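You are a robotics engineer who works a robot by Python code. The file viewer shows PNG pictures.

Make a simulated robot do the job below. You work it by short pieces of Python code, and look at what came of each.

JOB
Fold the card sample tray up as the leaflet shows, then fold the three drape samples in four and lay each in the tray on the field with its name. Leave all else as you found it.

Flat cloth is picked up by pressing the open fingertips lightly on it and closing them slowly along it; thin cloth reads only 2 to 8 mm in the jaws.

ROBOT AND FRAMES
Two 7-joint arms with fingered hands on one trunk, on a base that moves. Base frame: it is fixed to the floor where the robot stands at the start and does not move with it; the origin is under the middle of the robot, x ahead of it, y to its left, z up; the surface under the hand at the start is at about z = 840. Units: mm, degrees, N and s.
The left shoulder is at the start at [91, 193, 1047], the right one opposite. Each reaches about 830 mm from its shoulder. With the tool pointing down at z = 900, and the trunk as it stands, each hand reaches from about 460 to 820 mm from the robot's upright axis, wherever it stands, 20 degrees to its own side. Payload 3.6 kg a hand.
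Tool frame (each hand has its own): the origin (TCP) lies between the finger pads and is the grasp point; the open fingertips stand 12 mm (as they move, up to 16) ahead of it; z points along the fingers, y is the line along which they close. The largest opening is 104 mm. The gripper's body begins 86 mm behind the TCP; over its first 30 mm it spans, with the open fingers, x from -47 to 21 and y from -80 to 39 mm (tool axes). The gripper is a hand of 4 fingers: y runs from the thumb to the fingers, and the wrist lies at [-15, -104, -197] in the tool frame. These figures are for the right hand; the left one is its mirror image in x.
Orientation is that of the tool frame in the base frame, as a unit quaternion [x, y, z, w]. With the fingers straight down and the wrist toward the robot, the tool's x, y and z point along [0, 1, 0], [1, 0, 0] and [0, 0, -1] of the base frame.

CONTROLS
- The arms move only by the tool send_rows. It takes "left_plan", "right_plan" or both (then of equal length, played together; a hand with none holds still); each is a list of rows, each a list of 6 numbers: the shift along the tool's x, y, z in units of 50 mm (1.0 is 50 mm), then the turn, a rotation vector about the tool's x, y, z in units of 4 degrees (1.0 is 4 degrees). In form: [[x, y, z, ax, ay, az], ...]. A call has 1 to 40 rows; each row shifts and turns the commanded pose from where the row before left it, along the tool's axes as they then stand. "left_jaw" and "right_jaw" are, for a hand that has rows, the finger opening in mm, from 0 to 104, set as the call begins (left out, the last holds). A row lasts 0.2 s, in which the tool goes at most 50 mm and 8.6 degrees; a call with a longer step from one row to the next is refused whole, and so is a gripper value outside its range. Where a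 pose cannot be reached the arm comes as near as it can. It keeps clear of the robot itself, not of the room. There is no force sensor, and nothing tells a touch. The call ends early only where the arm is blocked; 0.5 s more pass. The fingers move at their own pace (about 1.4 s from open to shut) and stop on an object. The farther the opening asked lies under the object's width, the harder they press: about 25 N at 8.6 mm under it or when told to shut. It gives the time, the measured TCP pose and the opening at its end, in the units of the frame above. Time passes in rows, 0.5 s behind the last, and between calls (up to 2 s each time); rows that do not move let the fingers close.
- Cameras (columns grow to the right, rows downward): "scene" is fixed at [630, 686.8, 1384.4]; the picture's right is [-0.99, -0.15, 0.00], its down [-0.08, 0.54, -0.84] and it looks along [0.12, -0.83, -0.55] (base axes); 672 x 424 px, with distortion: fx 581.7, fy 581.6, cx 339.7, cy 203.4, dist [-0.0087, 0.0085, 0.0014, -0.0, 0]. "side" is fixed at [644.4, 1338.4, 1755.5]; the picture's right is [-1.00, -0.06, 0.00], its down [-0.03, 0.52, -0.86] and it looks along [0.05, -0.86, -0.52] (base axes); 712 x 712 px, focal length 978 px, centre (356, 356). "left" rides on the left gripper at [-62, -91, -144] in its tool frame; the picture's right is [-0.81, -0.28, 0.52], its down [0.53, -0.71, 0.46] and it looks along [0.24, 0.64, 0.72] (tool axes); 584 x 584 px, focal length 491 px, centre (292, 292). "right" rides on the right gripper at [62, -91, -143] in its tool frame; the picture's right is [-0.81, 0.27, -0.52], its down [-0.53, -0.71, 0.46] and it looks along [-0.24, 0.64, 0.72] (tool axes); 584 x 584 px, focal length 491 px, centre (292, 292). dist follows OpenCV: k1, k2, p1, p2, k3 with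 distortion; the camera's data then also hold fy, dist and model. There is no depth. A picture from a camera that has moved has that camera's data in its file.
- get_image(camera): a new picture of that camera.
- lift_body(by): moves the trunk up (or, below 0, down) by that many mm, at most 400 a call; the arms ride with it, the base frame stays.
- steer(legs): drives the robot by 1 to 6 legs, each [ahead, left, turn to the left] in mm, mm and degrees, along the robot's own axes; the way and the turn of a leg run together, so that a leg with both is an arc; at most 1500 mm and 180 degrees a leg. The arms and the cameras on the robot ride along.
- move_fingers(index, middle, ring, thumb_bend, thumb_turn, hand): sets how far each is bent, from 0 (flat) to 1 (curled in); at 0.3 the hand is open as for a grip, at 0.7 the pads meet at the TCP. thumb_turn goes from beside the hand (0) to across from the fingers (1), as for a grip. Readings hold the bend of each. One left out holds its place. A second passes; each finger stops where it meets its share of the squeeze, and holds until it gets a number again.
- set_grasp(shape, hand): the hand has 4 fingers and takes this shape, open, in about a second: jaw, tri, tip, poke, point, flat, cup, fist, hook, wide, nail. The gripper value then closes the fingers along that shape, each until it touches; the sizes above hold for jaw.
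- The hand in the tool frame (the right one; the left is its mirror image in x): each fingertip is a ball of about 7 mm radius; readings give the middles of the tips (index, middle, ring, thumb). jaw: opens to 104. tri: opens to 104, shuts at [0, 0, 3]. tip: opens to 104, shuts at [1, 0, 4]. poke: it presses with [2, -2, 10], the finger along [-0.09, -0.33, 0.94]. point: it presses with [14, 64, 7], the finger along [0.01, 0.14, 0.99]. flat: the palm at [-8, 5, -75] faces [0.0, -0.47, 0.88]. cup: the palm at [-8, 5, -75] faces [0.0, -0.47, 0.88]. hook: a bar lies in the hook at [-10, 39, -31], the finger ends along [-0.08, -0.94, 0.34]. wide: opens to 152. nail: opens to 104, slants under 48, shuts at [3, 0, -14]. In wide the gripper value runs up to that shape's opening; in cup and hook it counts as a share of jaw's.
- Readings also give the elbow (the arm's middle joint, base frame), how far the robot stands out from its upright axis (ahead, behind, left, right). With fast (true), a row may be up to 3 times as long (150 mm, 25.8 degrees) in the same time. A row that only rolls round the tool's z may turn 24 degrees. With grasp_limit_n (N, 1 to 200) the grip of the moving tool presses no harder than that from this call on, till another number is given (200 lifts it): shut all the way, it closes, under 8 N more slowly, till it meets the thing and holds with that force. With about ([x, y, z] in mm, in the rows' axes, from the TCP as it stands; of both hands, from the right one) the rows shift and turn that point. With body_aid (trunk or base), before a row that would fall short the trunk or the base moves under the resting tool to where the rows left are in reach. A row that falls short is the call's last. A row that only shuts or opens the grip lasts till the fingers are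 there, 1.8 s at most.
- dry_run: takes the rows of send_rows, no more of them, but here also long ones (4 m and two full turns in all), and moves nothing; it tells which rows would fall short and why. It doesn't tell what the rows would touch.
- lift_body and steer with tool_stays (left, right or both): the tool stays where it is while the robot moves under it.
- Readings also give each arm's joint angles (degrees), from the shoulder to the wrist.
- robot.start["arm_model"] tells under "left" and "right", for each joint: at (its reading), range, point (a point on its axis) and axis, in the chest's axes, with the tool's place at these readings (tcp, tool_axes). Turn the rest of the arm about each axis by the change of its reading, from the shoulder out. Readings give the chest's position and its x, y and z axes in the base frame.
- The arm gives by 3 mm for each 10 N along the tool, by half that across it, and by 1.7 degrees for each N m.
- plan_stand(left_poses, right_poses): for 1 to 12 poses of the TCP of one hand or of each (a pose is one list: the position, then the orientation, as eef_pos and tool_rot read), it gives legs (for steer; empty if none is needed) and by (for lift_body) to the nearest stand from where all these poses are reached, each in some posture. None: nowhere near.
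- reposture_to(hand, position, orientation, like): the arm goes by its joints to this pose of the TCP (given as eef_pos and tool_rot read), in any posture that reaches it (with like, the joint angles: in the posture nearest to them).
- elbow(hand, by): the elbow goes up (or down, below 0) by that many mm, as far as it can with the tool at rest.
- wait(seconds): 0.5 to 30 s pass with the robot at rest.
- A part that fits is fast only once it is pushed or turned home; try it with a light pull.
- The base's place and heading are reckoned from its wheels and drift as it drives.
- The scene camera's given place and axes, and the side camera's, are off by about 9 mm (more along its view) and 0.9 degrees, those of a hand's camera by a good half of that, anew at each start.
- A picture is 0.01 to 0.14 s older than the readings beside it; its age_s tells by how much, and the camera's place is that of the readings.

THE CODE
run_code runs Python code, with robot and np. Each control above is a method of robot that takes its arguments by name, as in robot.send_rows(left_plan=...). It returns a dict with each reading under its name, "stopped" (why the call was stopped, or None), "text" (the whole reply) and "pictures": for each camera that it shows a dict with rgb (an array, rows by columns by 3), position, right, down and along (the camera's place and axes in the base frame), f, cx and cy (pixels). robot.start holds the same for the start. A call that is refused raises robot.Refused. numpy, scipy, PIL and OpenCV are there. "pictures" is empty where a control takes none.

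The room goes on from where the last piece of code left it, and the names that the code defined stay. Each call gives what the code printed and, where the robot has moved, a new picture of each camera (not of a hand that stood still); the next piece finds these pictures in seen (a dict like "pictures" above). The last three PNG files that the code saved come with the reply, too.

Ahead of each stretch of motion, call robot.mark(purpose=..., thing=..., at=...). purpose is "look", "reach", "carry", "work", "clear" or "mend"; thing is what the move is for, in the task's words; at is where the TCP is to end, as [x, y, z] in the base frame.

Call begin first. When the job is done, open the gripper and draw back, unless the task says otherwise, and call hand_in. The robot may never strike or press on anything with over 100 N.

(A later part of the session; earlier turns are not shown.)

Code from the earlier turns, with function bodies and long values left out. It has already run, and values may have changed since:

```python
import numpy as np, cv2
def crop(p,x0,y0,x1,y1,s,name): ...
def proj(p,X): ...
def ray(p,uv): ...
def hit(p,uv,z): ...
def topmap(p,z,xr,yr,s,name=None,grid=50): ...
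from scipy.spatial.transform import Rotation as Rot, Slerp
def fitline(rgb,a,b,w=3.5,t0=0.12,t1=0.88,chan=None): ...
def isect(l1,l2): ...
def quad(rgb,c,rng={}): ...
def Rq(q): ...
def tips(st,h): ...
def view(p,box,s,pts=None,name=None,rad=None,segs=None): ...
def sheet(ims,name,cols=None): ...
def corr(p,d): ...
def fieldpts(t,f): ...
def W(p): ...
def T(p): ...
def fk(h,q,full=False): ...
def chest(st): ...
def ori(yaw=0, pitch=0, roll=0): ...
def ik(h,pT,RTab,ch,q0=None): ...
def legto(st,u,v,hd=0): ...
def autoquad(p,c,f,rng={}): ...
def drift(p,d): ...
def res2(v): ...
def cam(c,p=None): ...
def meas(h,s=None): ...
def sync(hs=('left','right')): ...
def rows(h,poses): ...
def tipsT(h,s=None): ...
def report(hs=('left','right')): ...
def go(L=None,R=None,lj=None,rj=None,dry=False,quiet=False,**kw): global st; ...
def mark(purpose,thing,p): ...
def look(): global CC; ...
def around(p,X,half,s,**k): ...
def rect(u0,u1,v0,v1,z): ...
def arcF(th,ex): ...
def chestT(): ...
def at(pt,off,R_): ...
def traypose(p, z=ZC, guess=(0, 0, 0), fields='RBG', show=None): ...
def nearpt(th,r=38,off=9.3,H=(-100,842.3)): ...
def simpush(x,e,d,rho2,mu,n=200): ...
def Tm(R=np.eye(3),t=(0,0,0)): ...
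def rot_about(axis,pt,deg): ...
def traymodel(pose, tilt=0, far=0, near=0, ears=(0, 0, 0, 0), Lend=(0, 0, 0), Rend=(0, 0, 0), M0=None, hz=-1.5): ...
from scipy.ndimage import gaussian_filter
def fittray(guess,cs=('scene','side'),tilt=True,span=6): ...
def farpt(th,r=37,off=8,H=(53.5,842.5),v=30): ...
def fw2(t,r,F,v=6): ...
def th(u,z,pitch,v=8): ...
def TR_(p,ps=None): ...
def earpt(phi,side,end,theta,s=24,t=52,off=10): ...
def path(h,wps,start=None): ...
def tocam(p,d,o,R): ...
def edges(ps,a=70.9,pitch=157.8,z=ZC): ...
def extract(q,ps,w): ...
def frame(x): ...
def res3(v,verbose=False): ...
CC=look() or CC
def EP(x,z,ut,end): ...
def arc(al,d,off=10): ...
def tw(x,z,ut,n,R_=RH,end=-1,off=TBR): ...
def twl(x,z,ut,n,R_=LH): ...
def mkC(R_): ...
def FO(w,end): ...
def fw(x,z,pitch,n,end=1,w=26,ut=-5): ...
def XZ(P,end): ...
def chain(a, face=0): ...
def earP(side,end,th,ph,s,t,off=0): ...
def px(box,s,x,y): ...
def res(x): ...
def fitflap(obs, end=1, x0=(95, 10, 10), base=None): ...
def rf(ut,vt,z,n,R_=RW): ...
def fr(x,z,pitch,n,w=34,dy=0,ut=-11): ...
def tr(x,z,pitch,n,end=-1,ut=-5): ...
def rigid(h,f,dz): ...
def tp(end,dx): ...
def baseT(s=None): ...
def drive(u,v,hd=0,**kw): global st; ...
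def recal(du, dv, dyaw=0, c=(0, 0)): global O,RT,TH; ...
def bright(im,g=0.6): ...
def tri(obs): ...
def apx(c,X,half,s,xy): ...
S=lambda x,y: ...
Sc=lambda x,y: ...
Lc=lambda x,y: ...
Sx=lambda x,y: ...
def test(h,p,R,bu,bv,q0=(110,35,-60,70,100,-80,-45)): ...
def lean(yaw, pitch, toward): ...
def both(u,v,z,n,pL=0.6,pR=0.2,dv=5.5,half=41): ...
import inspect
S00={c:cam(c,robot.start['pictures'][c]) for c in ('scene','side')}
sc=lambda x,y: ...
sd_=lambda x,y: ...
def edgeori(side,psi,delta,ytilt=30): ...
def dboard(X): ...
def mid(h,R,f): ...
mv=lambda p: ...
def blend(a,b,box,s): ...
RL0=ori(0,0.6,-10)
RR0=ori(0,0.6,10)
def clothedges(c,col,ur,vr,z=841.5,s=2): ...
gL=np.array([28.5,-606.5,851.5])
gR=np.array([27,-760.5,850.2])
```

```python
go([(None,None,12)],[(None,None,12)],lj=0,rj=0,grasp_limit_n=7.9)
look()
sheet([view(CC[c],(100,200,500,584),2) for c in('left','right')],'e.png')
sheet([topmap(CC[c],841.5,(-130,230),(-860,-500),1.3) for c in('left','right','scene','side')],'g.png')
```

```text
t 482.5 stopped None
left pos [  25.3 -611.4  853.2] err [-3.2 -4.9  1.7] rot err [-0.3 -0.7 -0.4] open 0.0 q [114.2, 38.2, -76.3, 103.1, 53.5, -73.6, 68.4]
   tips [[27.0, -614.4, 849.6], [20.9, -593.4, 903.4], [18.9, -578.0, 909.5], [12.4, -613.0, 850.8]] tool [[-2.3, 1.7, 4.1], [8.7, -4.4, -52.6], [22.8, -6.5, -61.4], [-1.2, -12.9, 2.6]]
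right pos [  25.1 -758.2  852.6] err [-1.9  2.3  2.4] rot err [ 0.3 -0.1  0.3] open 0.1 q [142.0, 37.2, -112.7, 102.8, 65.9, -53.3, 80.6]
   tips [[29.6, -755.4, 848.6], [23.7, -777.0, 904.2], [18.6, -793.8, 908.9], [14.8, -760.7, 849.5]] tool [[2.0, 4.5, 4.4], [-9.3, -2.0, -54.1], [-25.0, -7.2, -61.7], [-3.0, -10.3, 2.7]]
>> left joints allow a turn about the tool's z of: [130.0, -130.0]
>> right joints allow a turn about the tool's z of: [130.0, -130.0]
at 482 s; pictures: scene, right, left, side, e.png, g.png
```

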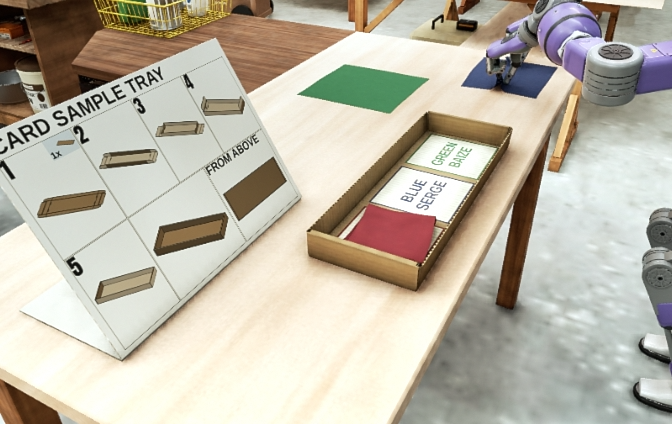

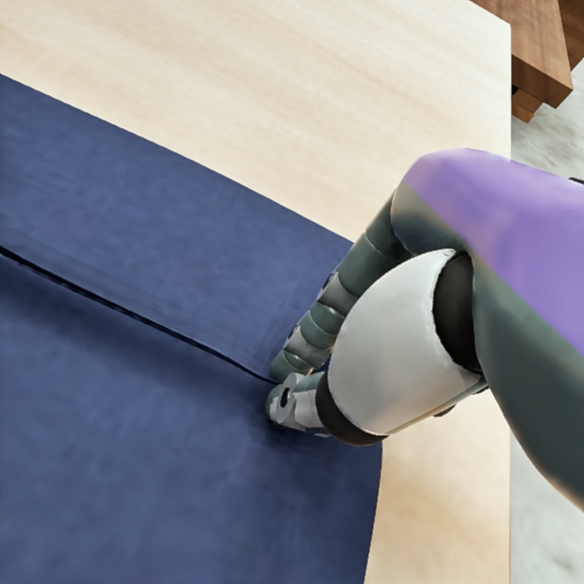

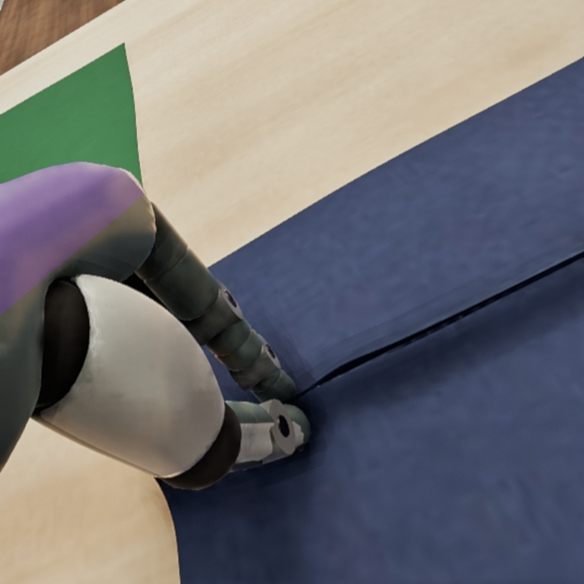

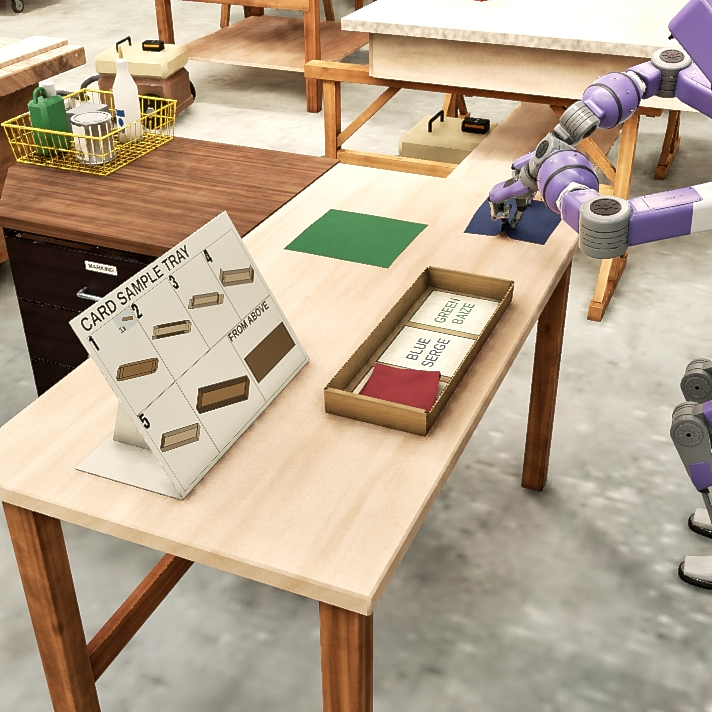

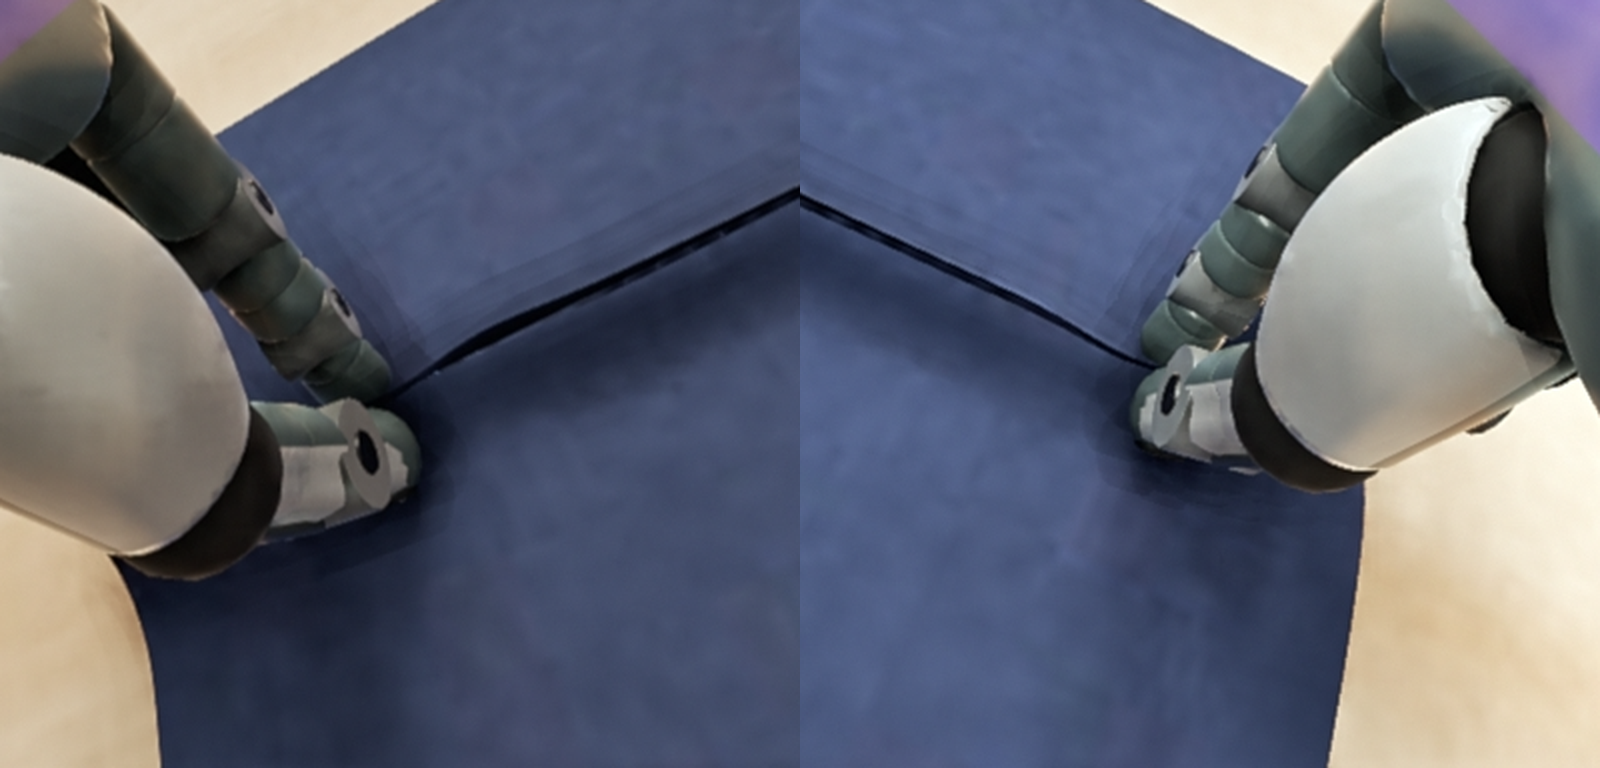

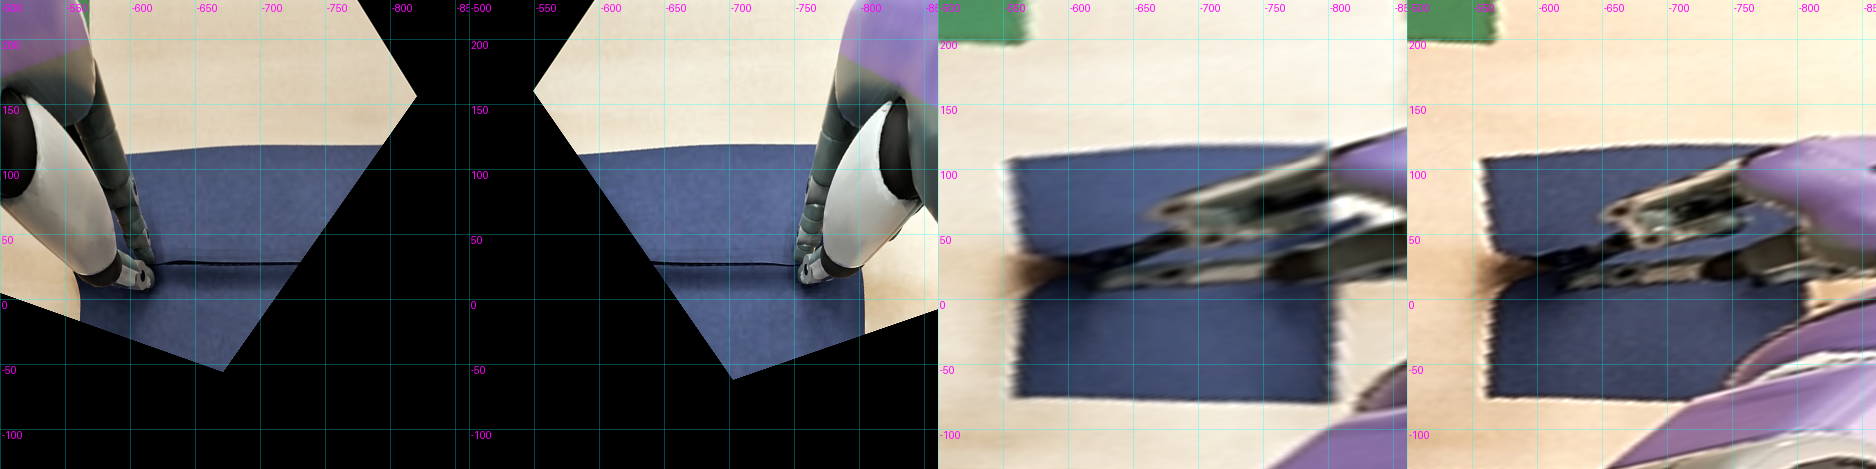

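```python
vL,vR=-606.5,-760.5
def two(u,z,p,n,du=1.5,dz=1.3): return ((u+du,vL,z+dz),ori(0,p,-10),n),((u,vR,z),ori(0,p,10),n)
def pair(ws): return [w[0] for w in ws],[w[1] for w in ws]
mark('work','blue serge sample',(100,vR,977))
go(*pair([two(27,862,0.6,3),two(50,930,0,5),two(100,977,-3,5)]))
look()
sheet([view(CC['scene'],(420,0,620,130),4.5),view(CC['side'],(430,130,630,260),4.5)],'e.png')
```

```text
t 485.7 stopped None
left pos [  99.  -610.1  976.8] err [-2.5 -3.6 -1.5] rot err [ 0.1 -0.6 -0.5] open 0.0 q [127.9, 29.0, -72.2, 81.6, 63.0, -76.4, 54.0]
   tips [[100.9, -613.1, 973.3], [92.6, -590.8, 1032.9], [91.8, -574.9, 1037.1], [86.3, -611.6, 973.6]] tool [[-2.3, 1.7, 4.1], [9.3, -3.0, -58.9], [24.2, -3.7, -65.8], [-1.2, -12.9, 2.6]]
right pos [  99.2 -758.3  977.4] err [-0.8  2.2  0.4] rot err [0.4 0.  0.4] open 0.1 q [149.8, 29.8, -106.7, 80.9, 84.6, -56.8, 58.8]
   tips [[102.6, -755.5, 974.2], [95.4, -777.6, 1033.0], [92.3, -795.8, 1037.0], [90.9, -760.3, 973.7]] tool [[2.1, 3.3, 3.8], [-8.9, -1.0, -58.3], [-26.1, -4.0, -65.7], [-2.5, -8.5, 2.9]]
>> left joints allow a turn about the tool's z of: [80.0, -80.0]
>> right joints allow a turn about the tool's z of: [80.0, -80.0]
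at 488 s; pictures: scene, right, left, side, e.png
```

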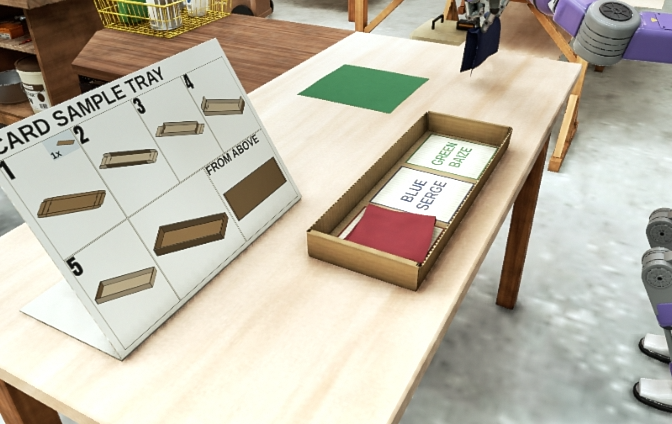

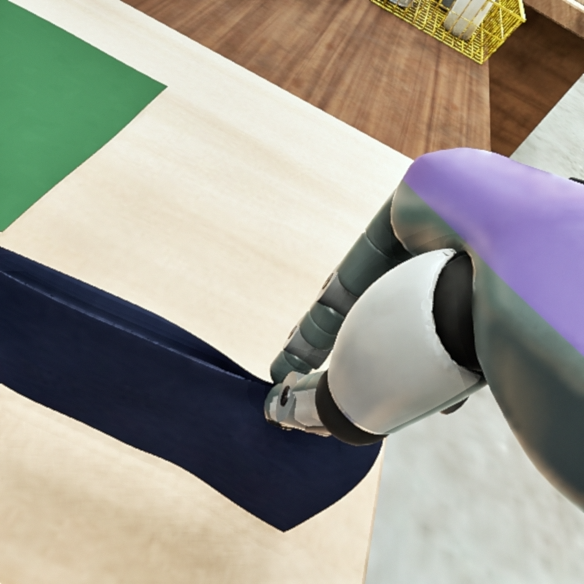

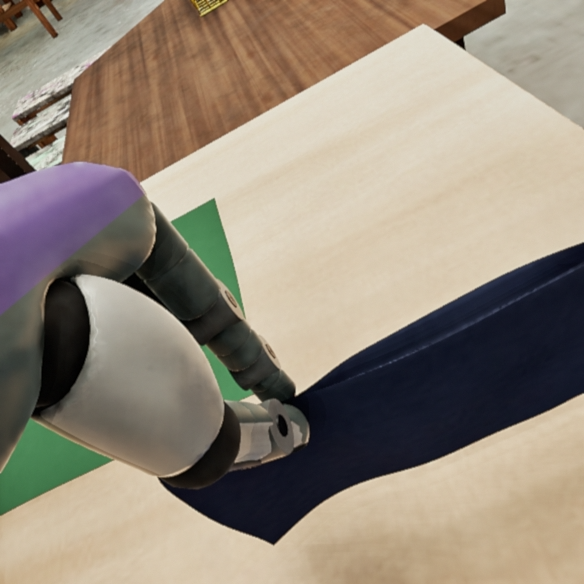

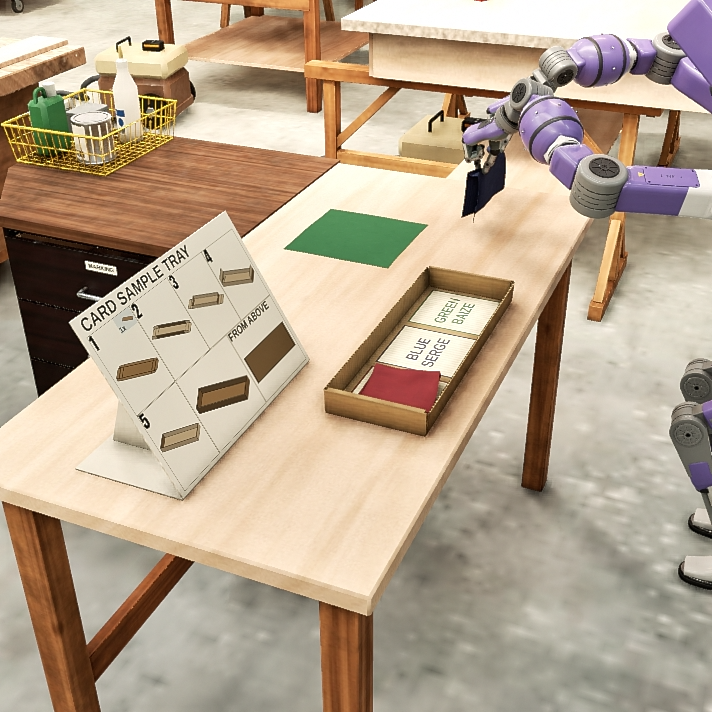

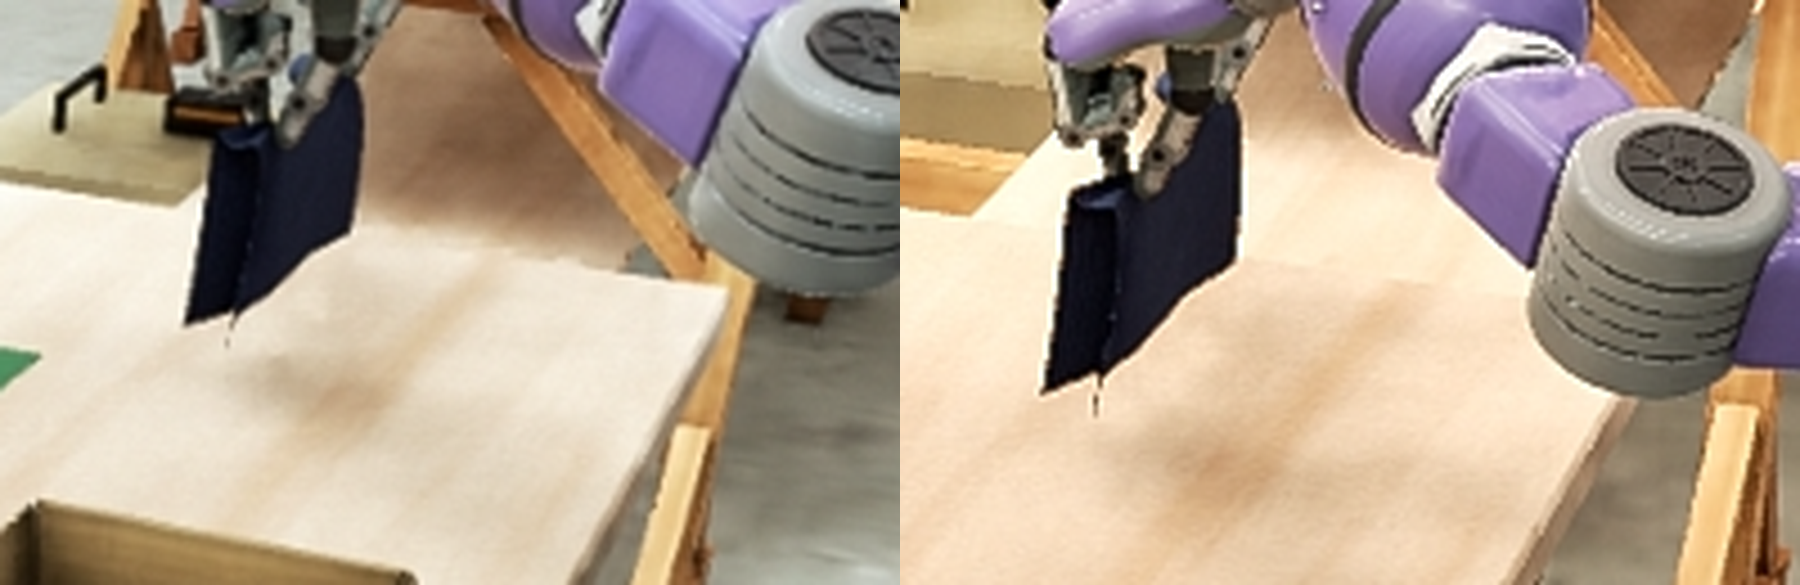

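```python
a=lambda x,y:(x/4.5+420-.5,y/4.5-.5); b=lambda x,y:((x-900)/4.5+430-.5,y/4.5+130-.5)
print('near-left',tri([('scene',a(227,347)),('side',b(1096,417)),('left',(274,544))]))
print('far-left',tri([('scene',a(186,324)),('side',b(1043,393))]))
print('near-right',tri([('scene',a(351,232)),('side',b(1237,258)),('right',(284,531))]))
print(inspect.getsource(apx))
print('far-left on plane v=-562',apx(CC['scene'],a(186,324),1,-562) if True else None)
```

```text
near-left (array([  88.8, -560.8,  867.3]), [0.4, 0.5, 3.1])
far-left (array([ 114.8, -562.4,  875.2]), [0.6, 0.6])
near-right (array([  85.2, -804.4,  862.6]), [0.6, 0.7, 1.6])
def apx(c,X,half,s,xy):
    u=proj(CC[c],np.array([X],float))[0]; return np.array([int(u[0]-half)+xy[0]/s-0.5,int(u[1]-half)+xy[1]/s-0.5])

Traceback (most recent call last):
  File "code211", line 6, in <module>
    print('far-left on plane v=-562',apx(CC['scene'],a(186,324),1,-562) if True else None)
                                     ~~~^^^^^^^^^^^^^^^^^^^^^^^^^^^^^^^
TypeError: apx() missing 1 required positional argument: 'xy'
at 488 s; pictures: none, as the robot has not moved
```

```python
mark('work','blue serge sample',(-40,vR,864))
go(*pair([two(91,959,-5,2),two(68,943,-8,2),two(38,923,-12,2),two(3,897,-16,3),two(-28,873,-20,3),two(-40,864,-22,2)]))
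look()
sheet([view(CC['scene'],(420,0,620,130),4.5),view(CC['side'],(430,130,630,260),4.5)],'e.png')
sheet([topmap(CC[c],842.5,(-130,230),(-860,-500),1.3) for c in('left','right','scene','side')],'g.png')
```

```text
t 491.0 stopped None
left pos [ -42.1 -609.2  862.9] err [-3.6 -2.7 -2.4] rot err [ 0.  -0.3 -0.2] open 0.0 q [106.4, 47.5, -80.4, 132.7, 19.6, -79.0, 88.0]
   tips [[-39.1, -612.1, 860.2], [-66.2, -589.7, 913.9], [-68.3, -573.8, 917.6], [-52.0, -610.5, 855.9]] tool [[-2.3, 1.7, 4.1], [9.3, -3.0, -58.9], [24.2, -3.7, -65.8], [-0.9, -11.8, 2.9]]
right pos [ -42.1 -758.1  866.1] err [-2.1  2.4  2.1] rot err [0.3 0.1 0.4] open 0.1 q [139.0, 46.0, -115.1, 133.2, 23.2, -69.4, 109.8]
   tips [[-37.8, -755.3, 864.2], [-64.7, -777.7, 917.1], [-68.0, -795.7, 920.2], [-49.2, -759.7, 859.1]] tool [[2.1, 3.3, 3.8], [-9.2, -2.1, -58.4], [-26.1, -4.0, -65.7], [-2.2, -9.3, 3.5]]
>> left joints allow a turn about the tool's z of: [60.0, -80.0]
>> right joints allow a turn about the tool's z of: [90.0, -70.0]
at 491 s; pictures: scene, right, left, side, e.png, g.png
```

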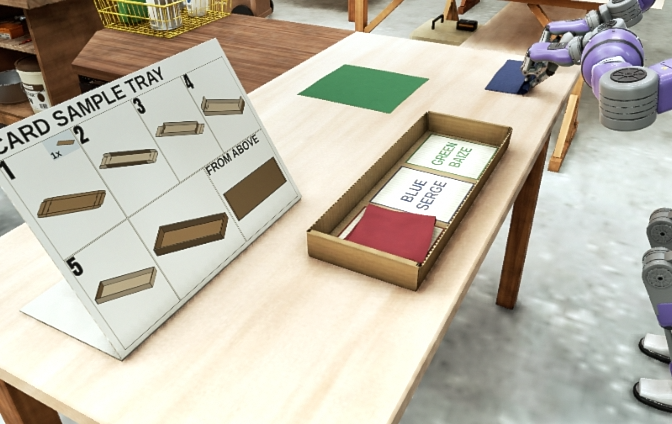

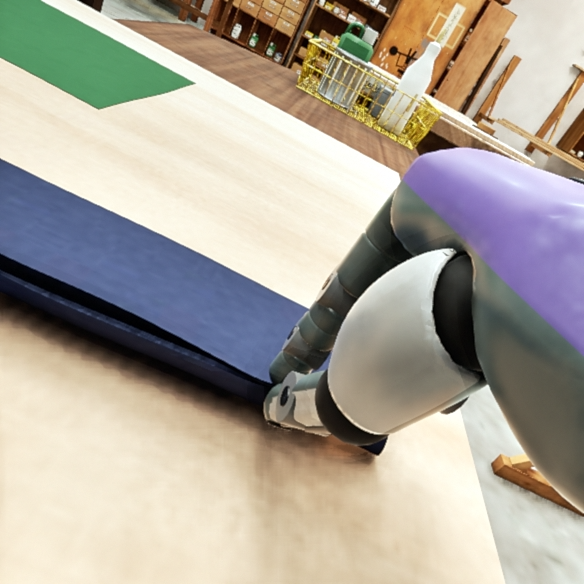

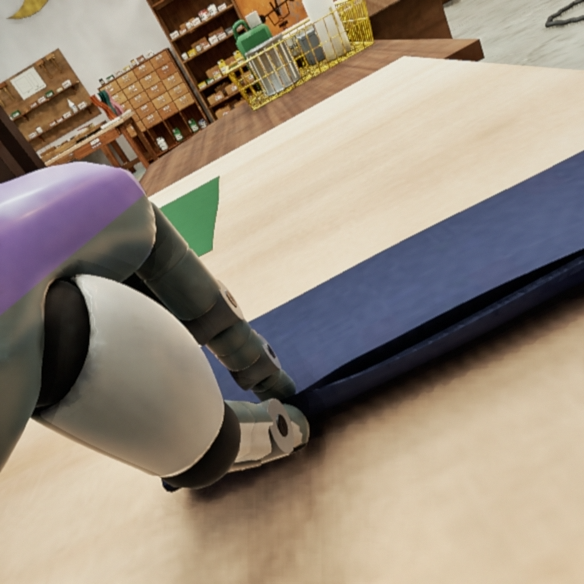

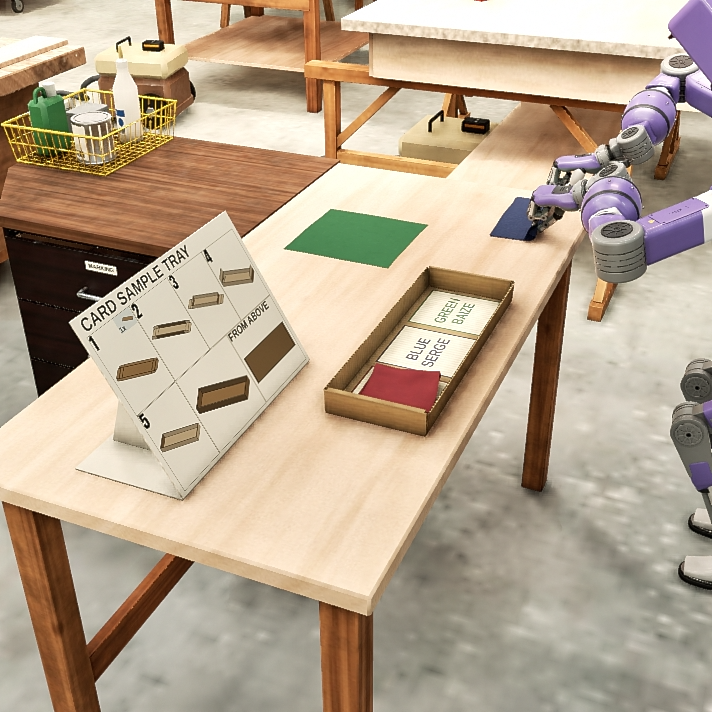

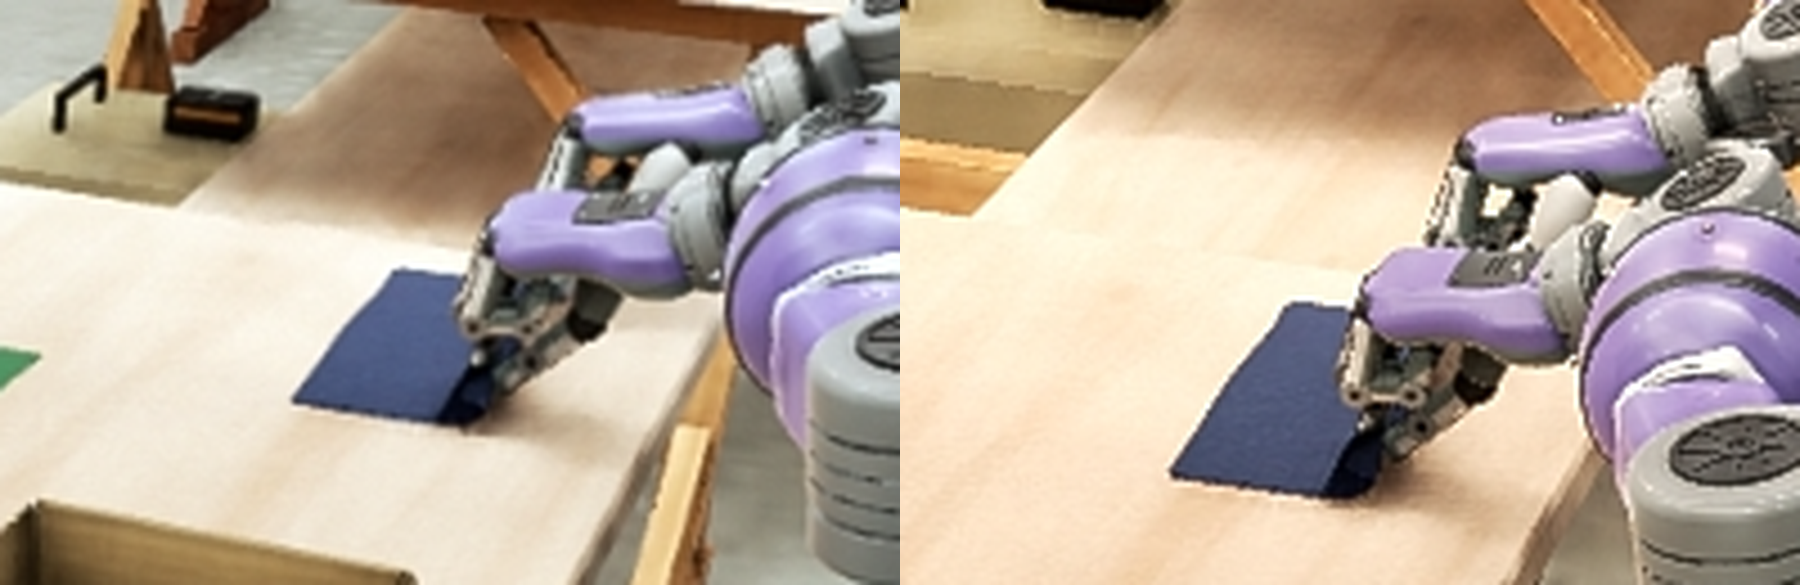

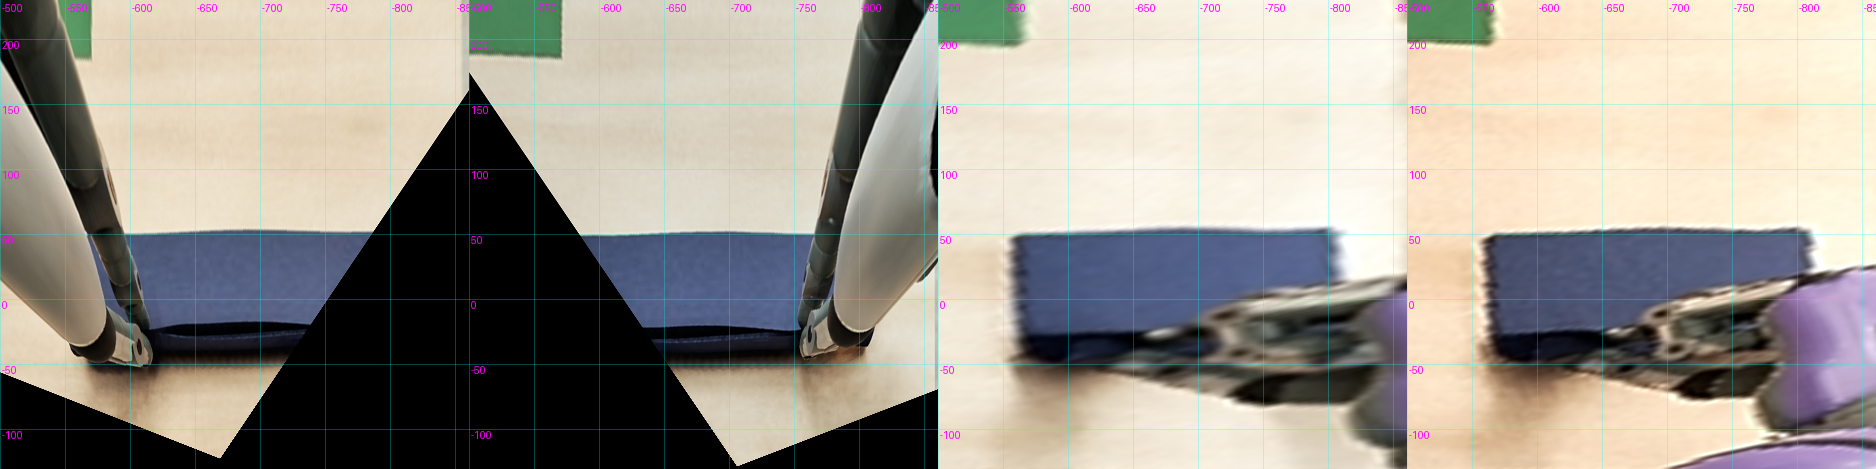

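```python
from scipy.spatial import cKDTree
def handpts(h,op=48):
    s=1 if h=='right' else -1; P=[]
    def seg(a,b,r):
        for t in np.linspace(0,1,7): P.append((*(np.array(a)*(1-t)+np.array(b)*t),r))
    y=op/2+7
    seg((0,y,4),(3,y+12,-35),9); seg((3,y+12,-35),(10,32,-85),11); seg((0,-y,3),(0,-y-18,-35),10); seg((0,-y-18,-35),(3,-50,-90),17)
    for x in(-8,-25,-38): seg((x,-4,-50),(x,35,-55),9); seg((x,35,-55),(x,28,-90),10)
    for x in(-27,4): seg((x,18,-102),(x,-65,-150),21)
    seg((-15,-70,-150),(-15,-104,-197),40); seg((62,-91,-143),(62,-100,-155),20); seg((62,-100,-155),(0,-90,-170),10)
    P=np.array(P); P[:,0]*=s; return P
def gap(pl,pr,op=48):
    A=handpts('left',op);B=handpts('right',op); a=pl[0]+A[:,:3]@pl[1].T; b=pr[0]+B[:,:3]@pr[1].T
    return (np.linalg.norm(a[:,None]-b[None],axis=2)-A[:,3][:,None]-B[:,3][None]).min()
def both2(u,v,z,n,pL=0.6,pR=0.4,dv=5.5,half=41,dz=2.5):   # R near, L far
    return ((u+half+2.5,v+dv*0.6,z+dz*0.7),lean(-90,pL,6),n),((u-half+1.5,v-dv*0.4,z-dz*0.3),lean(90,pR,-14),n)
sw=[two(-48,863,-16,2),two(-92,861,-6,4),two(-104,890,2,2)]
Lw,Rw=pair(sw)
eL,eR=both2(-9,-684,900,6)
Lw+=[((-30,-610,925),Slerp([0,1],Rot.from_matrix([ori(0,2,-10),eL[1]]))(0.5).as_matrix(),7),eL]
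Rw+=[((-85,-745,920),Slerp([0,1],Rot.from_matrix([ori(0,2,10),eR[1]]))(0.5).as_matrix(),7),eR]
print([int(gap(a,b)) for a,b in zip(path('left',Lw),path('right',Rw))])
r=go(Lw,Rw,dry=True)
sheet([bright(view(CC['left'],(250,130,584,420),2.7)),bright(view(CC['right'],(0,130,334,420),2.7))],'e.png')
```

```text
[41, 41, 41, 41, 41, 41, 41, 41, 57, 74, 92, 94, 85, 79, 74, 66, 52, 32, 31, 37, 40]
left rows 21 max step [20.1  7.5]
right rows 21 max step [16.9  7.7]
every row is in reach
left fingertips at the last pose, as now bent (base frame): [[415.0, -835.0, 896.0], [432.0, -837.0, 957.0], [448.0, -842.0, 963.0], [421.0, -822.0, 897.0]]
right fingertips at the last pose, as now bent (base frame): [[341.0, -803.0, 897.0], [335.0, -807.0, 961.0], [347.0, -813.0, 971.0], [340.0, -817.0, 898.0]]
at 491 s; pictures: scene, side, e.png
```

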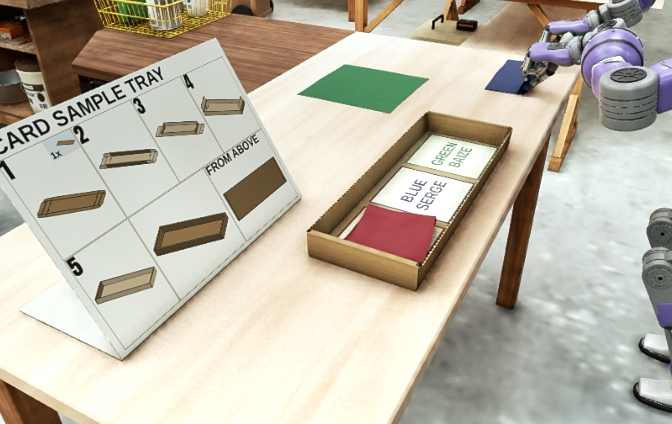

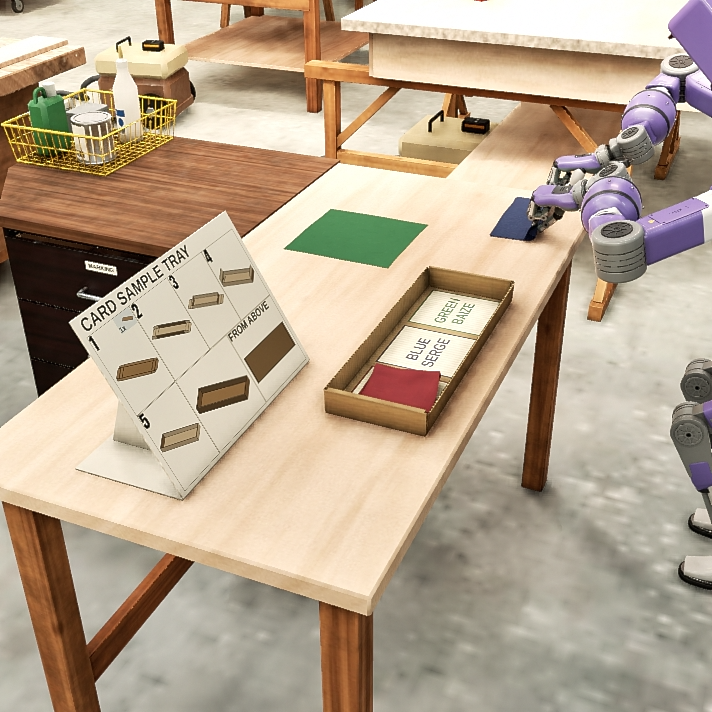

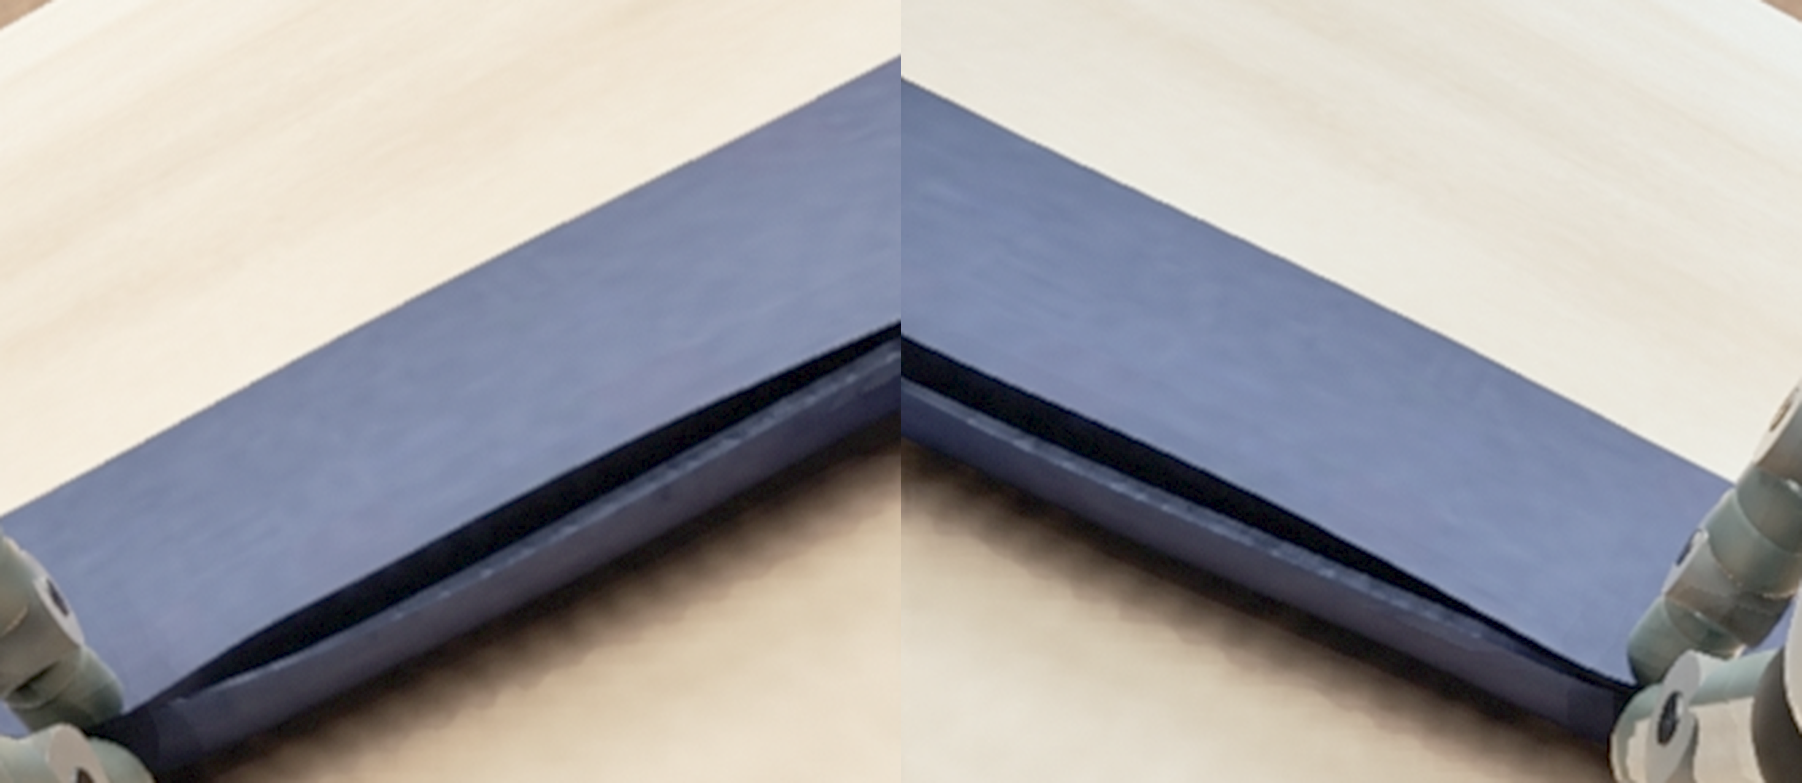

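```python
mark('clear','blue serge sample',(-104,vR,890))
go(*pair([two(-51,862,-16,2,dz=3),two(-92,859,-6,4,dz=3),two(-104,890,2,2)]),lj=36,rj=36)
look()
sheet([view(CC['scene'],(420,0,620,130),4.5),view(CC['side'],(430,130,630,260),4.5)],'e.png')
sheet([topmap(CC[c],843,(-130,130),(-860,-500),2.6) for c in('left','right','scene','side')],'g.png',2)
```

```text
t 493.0 stopped None
left pos [-104.3 -609.   887.3] err [-1.8 -2.5 -4. ] rot err [-0.3 -0.5 -0.1] open 39.4 q [117.0, 46.4, -73.2, 132.1, 58.2, -88.6, 85.2]
   tips [[-79.8, -609.0, 884.5], [-105.7, -592.5, 932.3], [-110.1, -573.9, 938.0], [-130.5, -609.5, 885.4]] tool [[0.4, 24.6, 2.1], [8.2, -2.6, -47.2], [25.5, -7.2, -56.0], [-0.1, -26.2, 2.6]]
right pos [-104.2 -759.4  892. ] err [-0.2  1.1  2. ] rot err [0.4 0.2 0.3] open 37.5 q [152.0, 47.1, -110.7, 131.8, 67.0, -66.0, 95.1]
   tips [[-78.3, -758.7, 887.4], [-105.9, -776.3, 937.0], [-108.8, -794.4, 942.8], [-130.1, -759.2, 890.2]] tool [[-0.1, 26.0, 3.6], [-8.5, -3.6, -47.2], [-25.3, -6.8, -56.1], [-0.2, -25.8, 2.8]]
>> left joints allow a turn about the tool's z of: [240.0, -130.0]
>> right joints allow a turn about the tool's z of: [130.0, -240.0]
at 493 s; pictures: scene, right, left, side, e.png, g.png
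```

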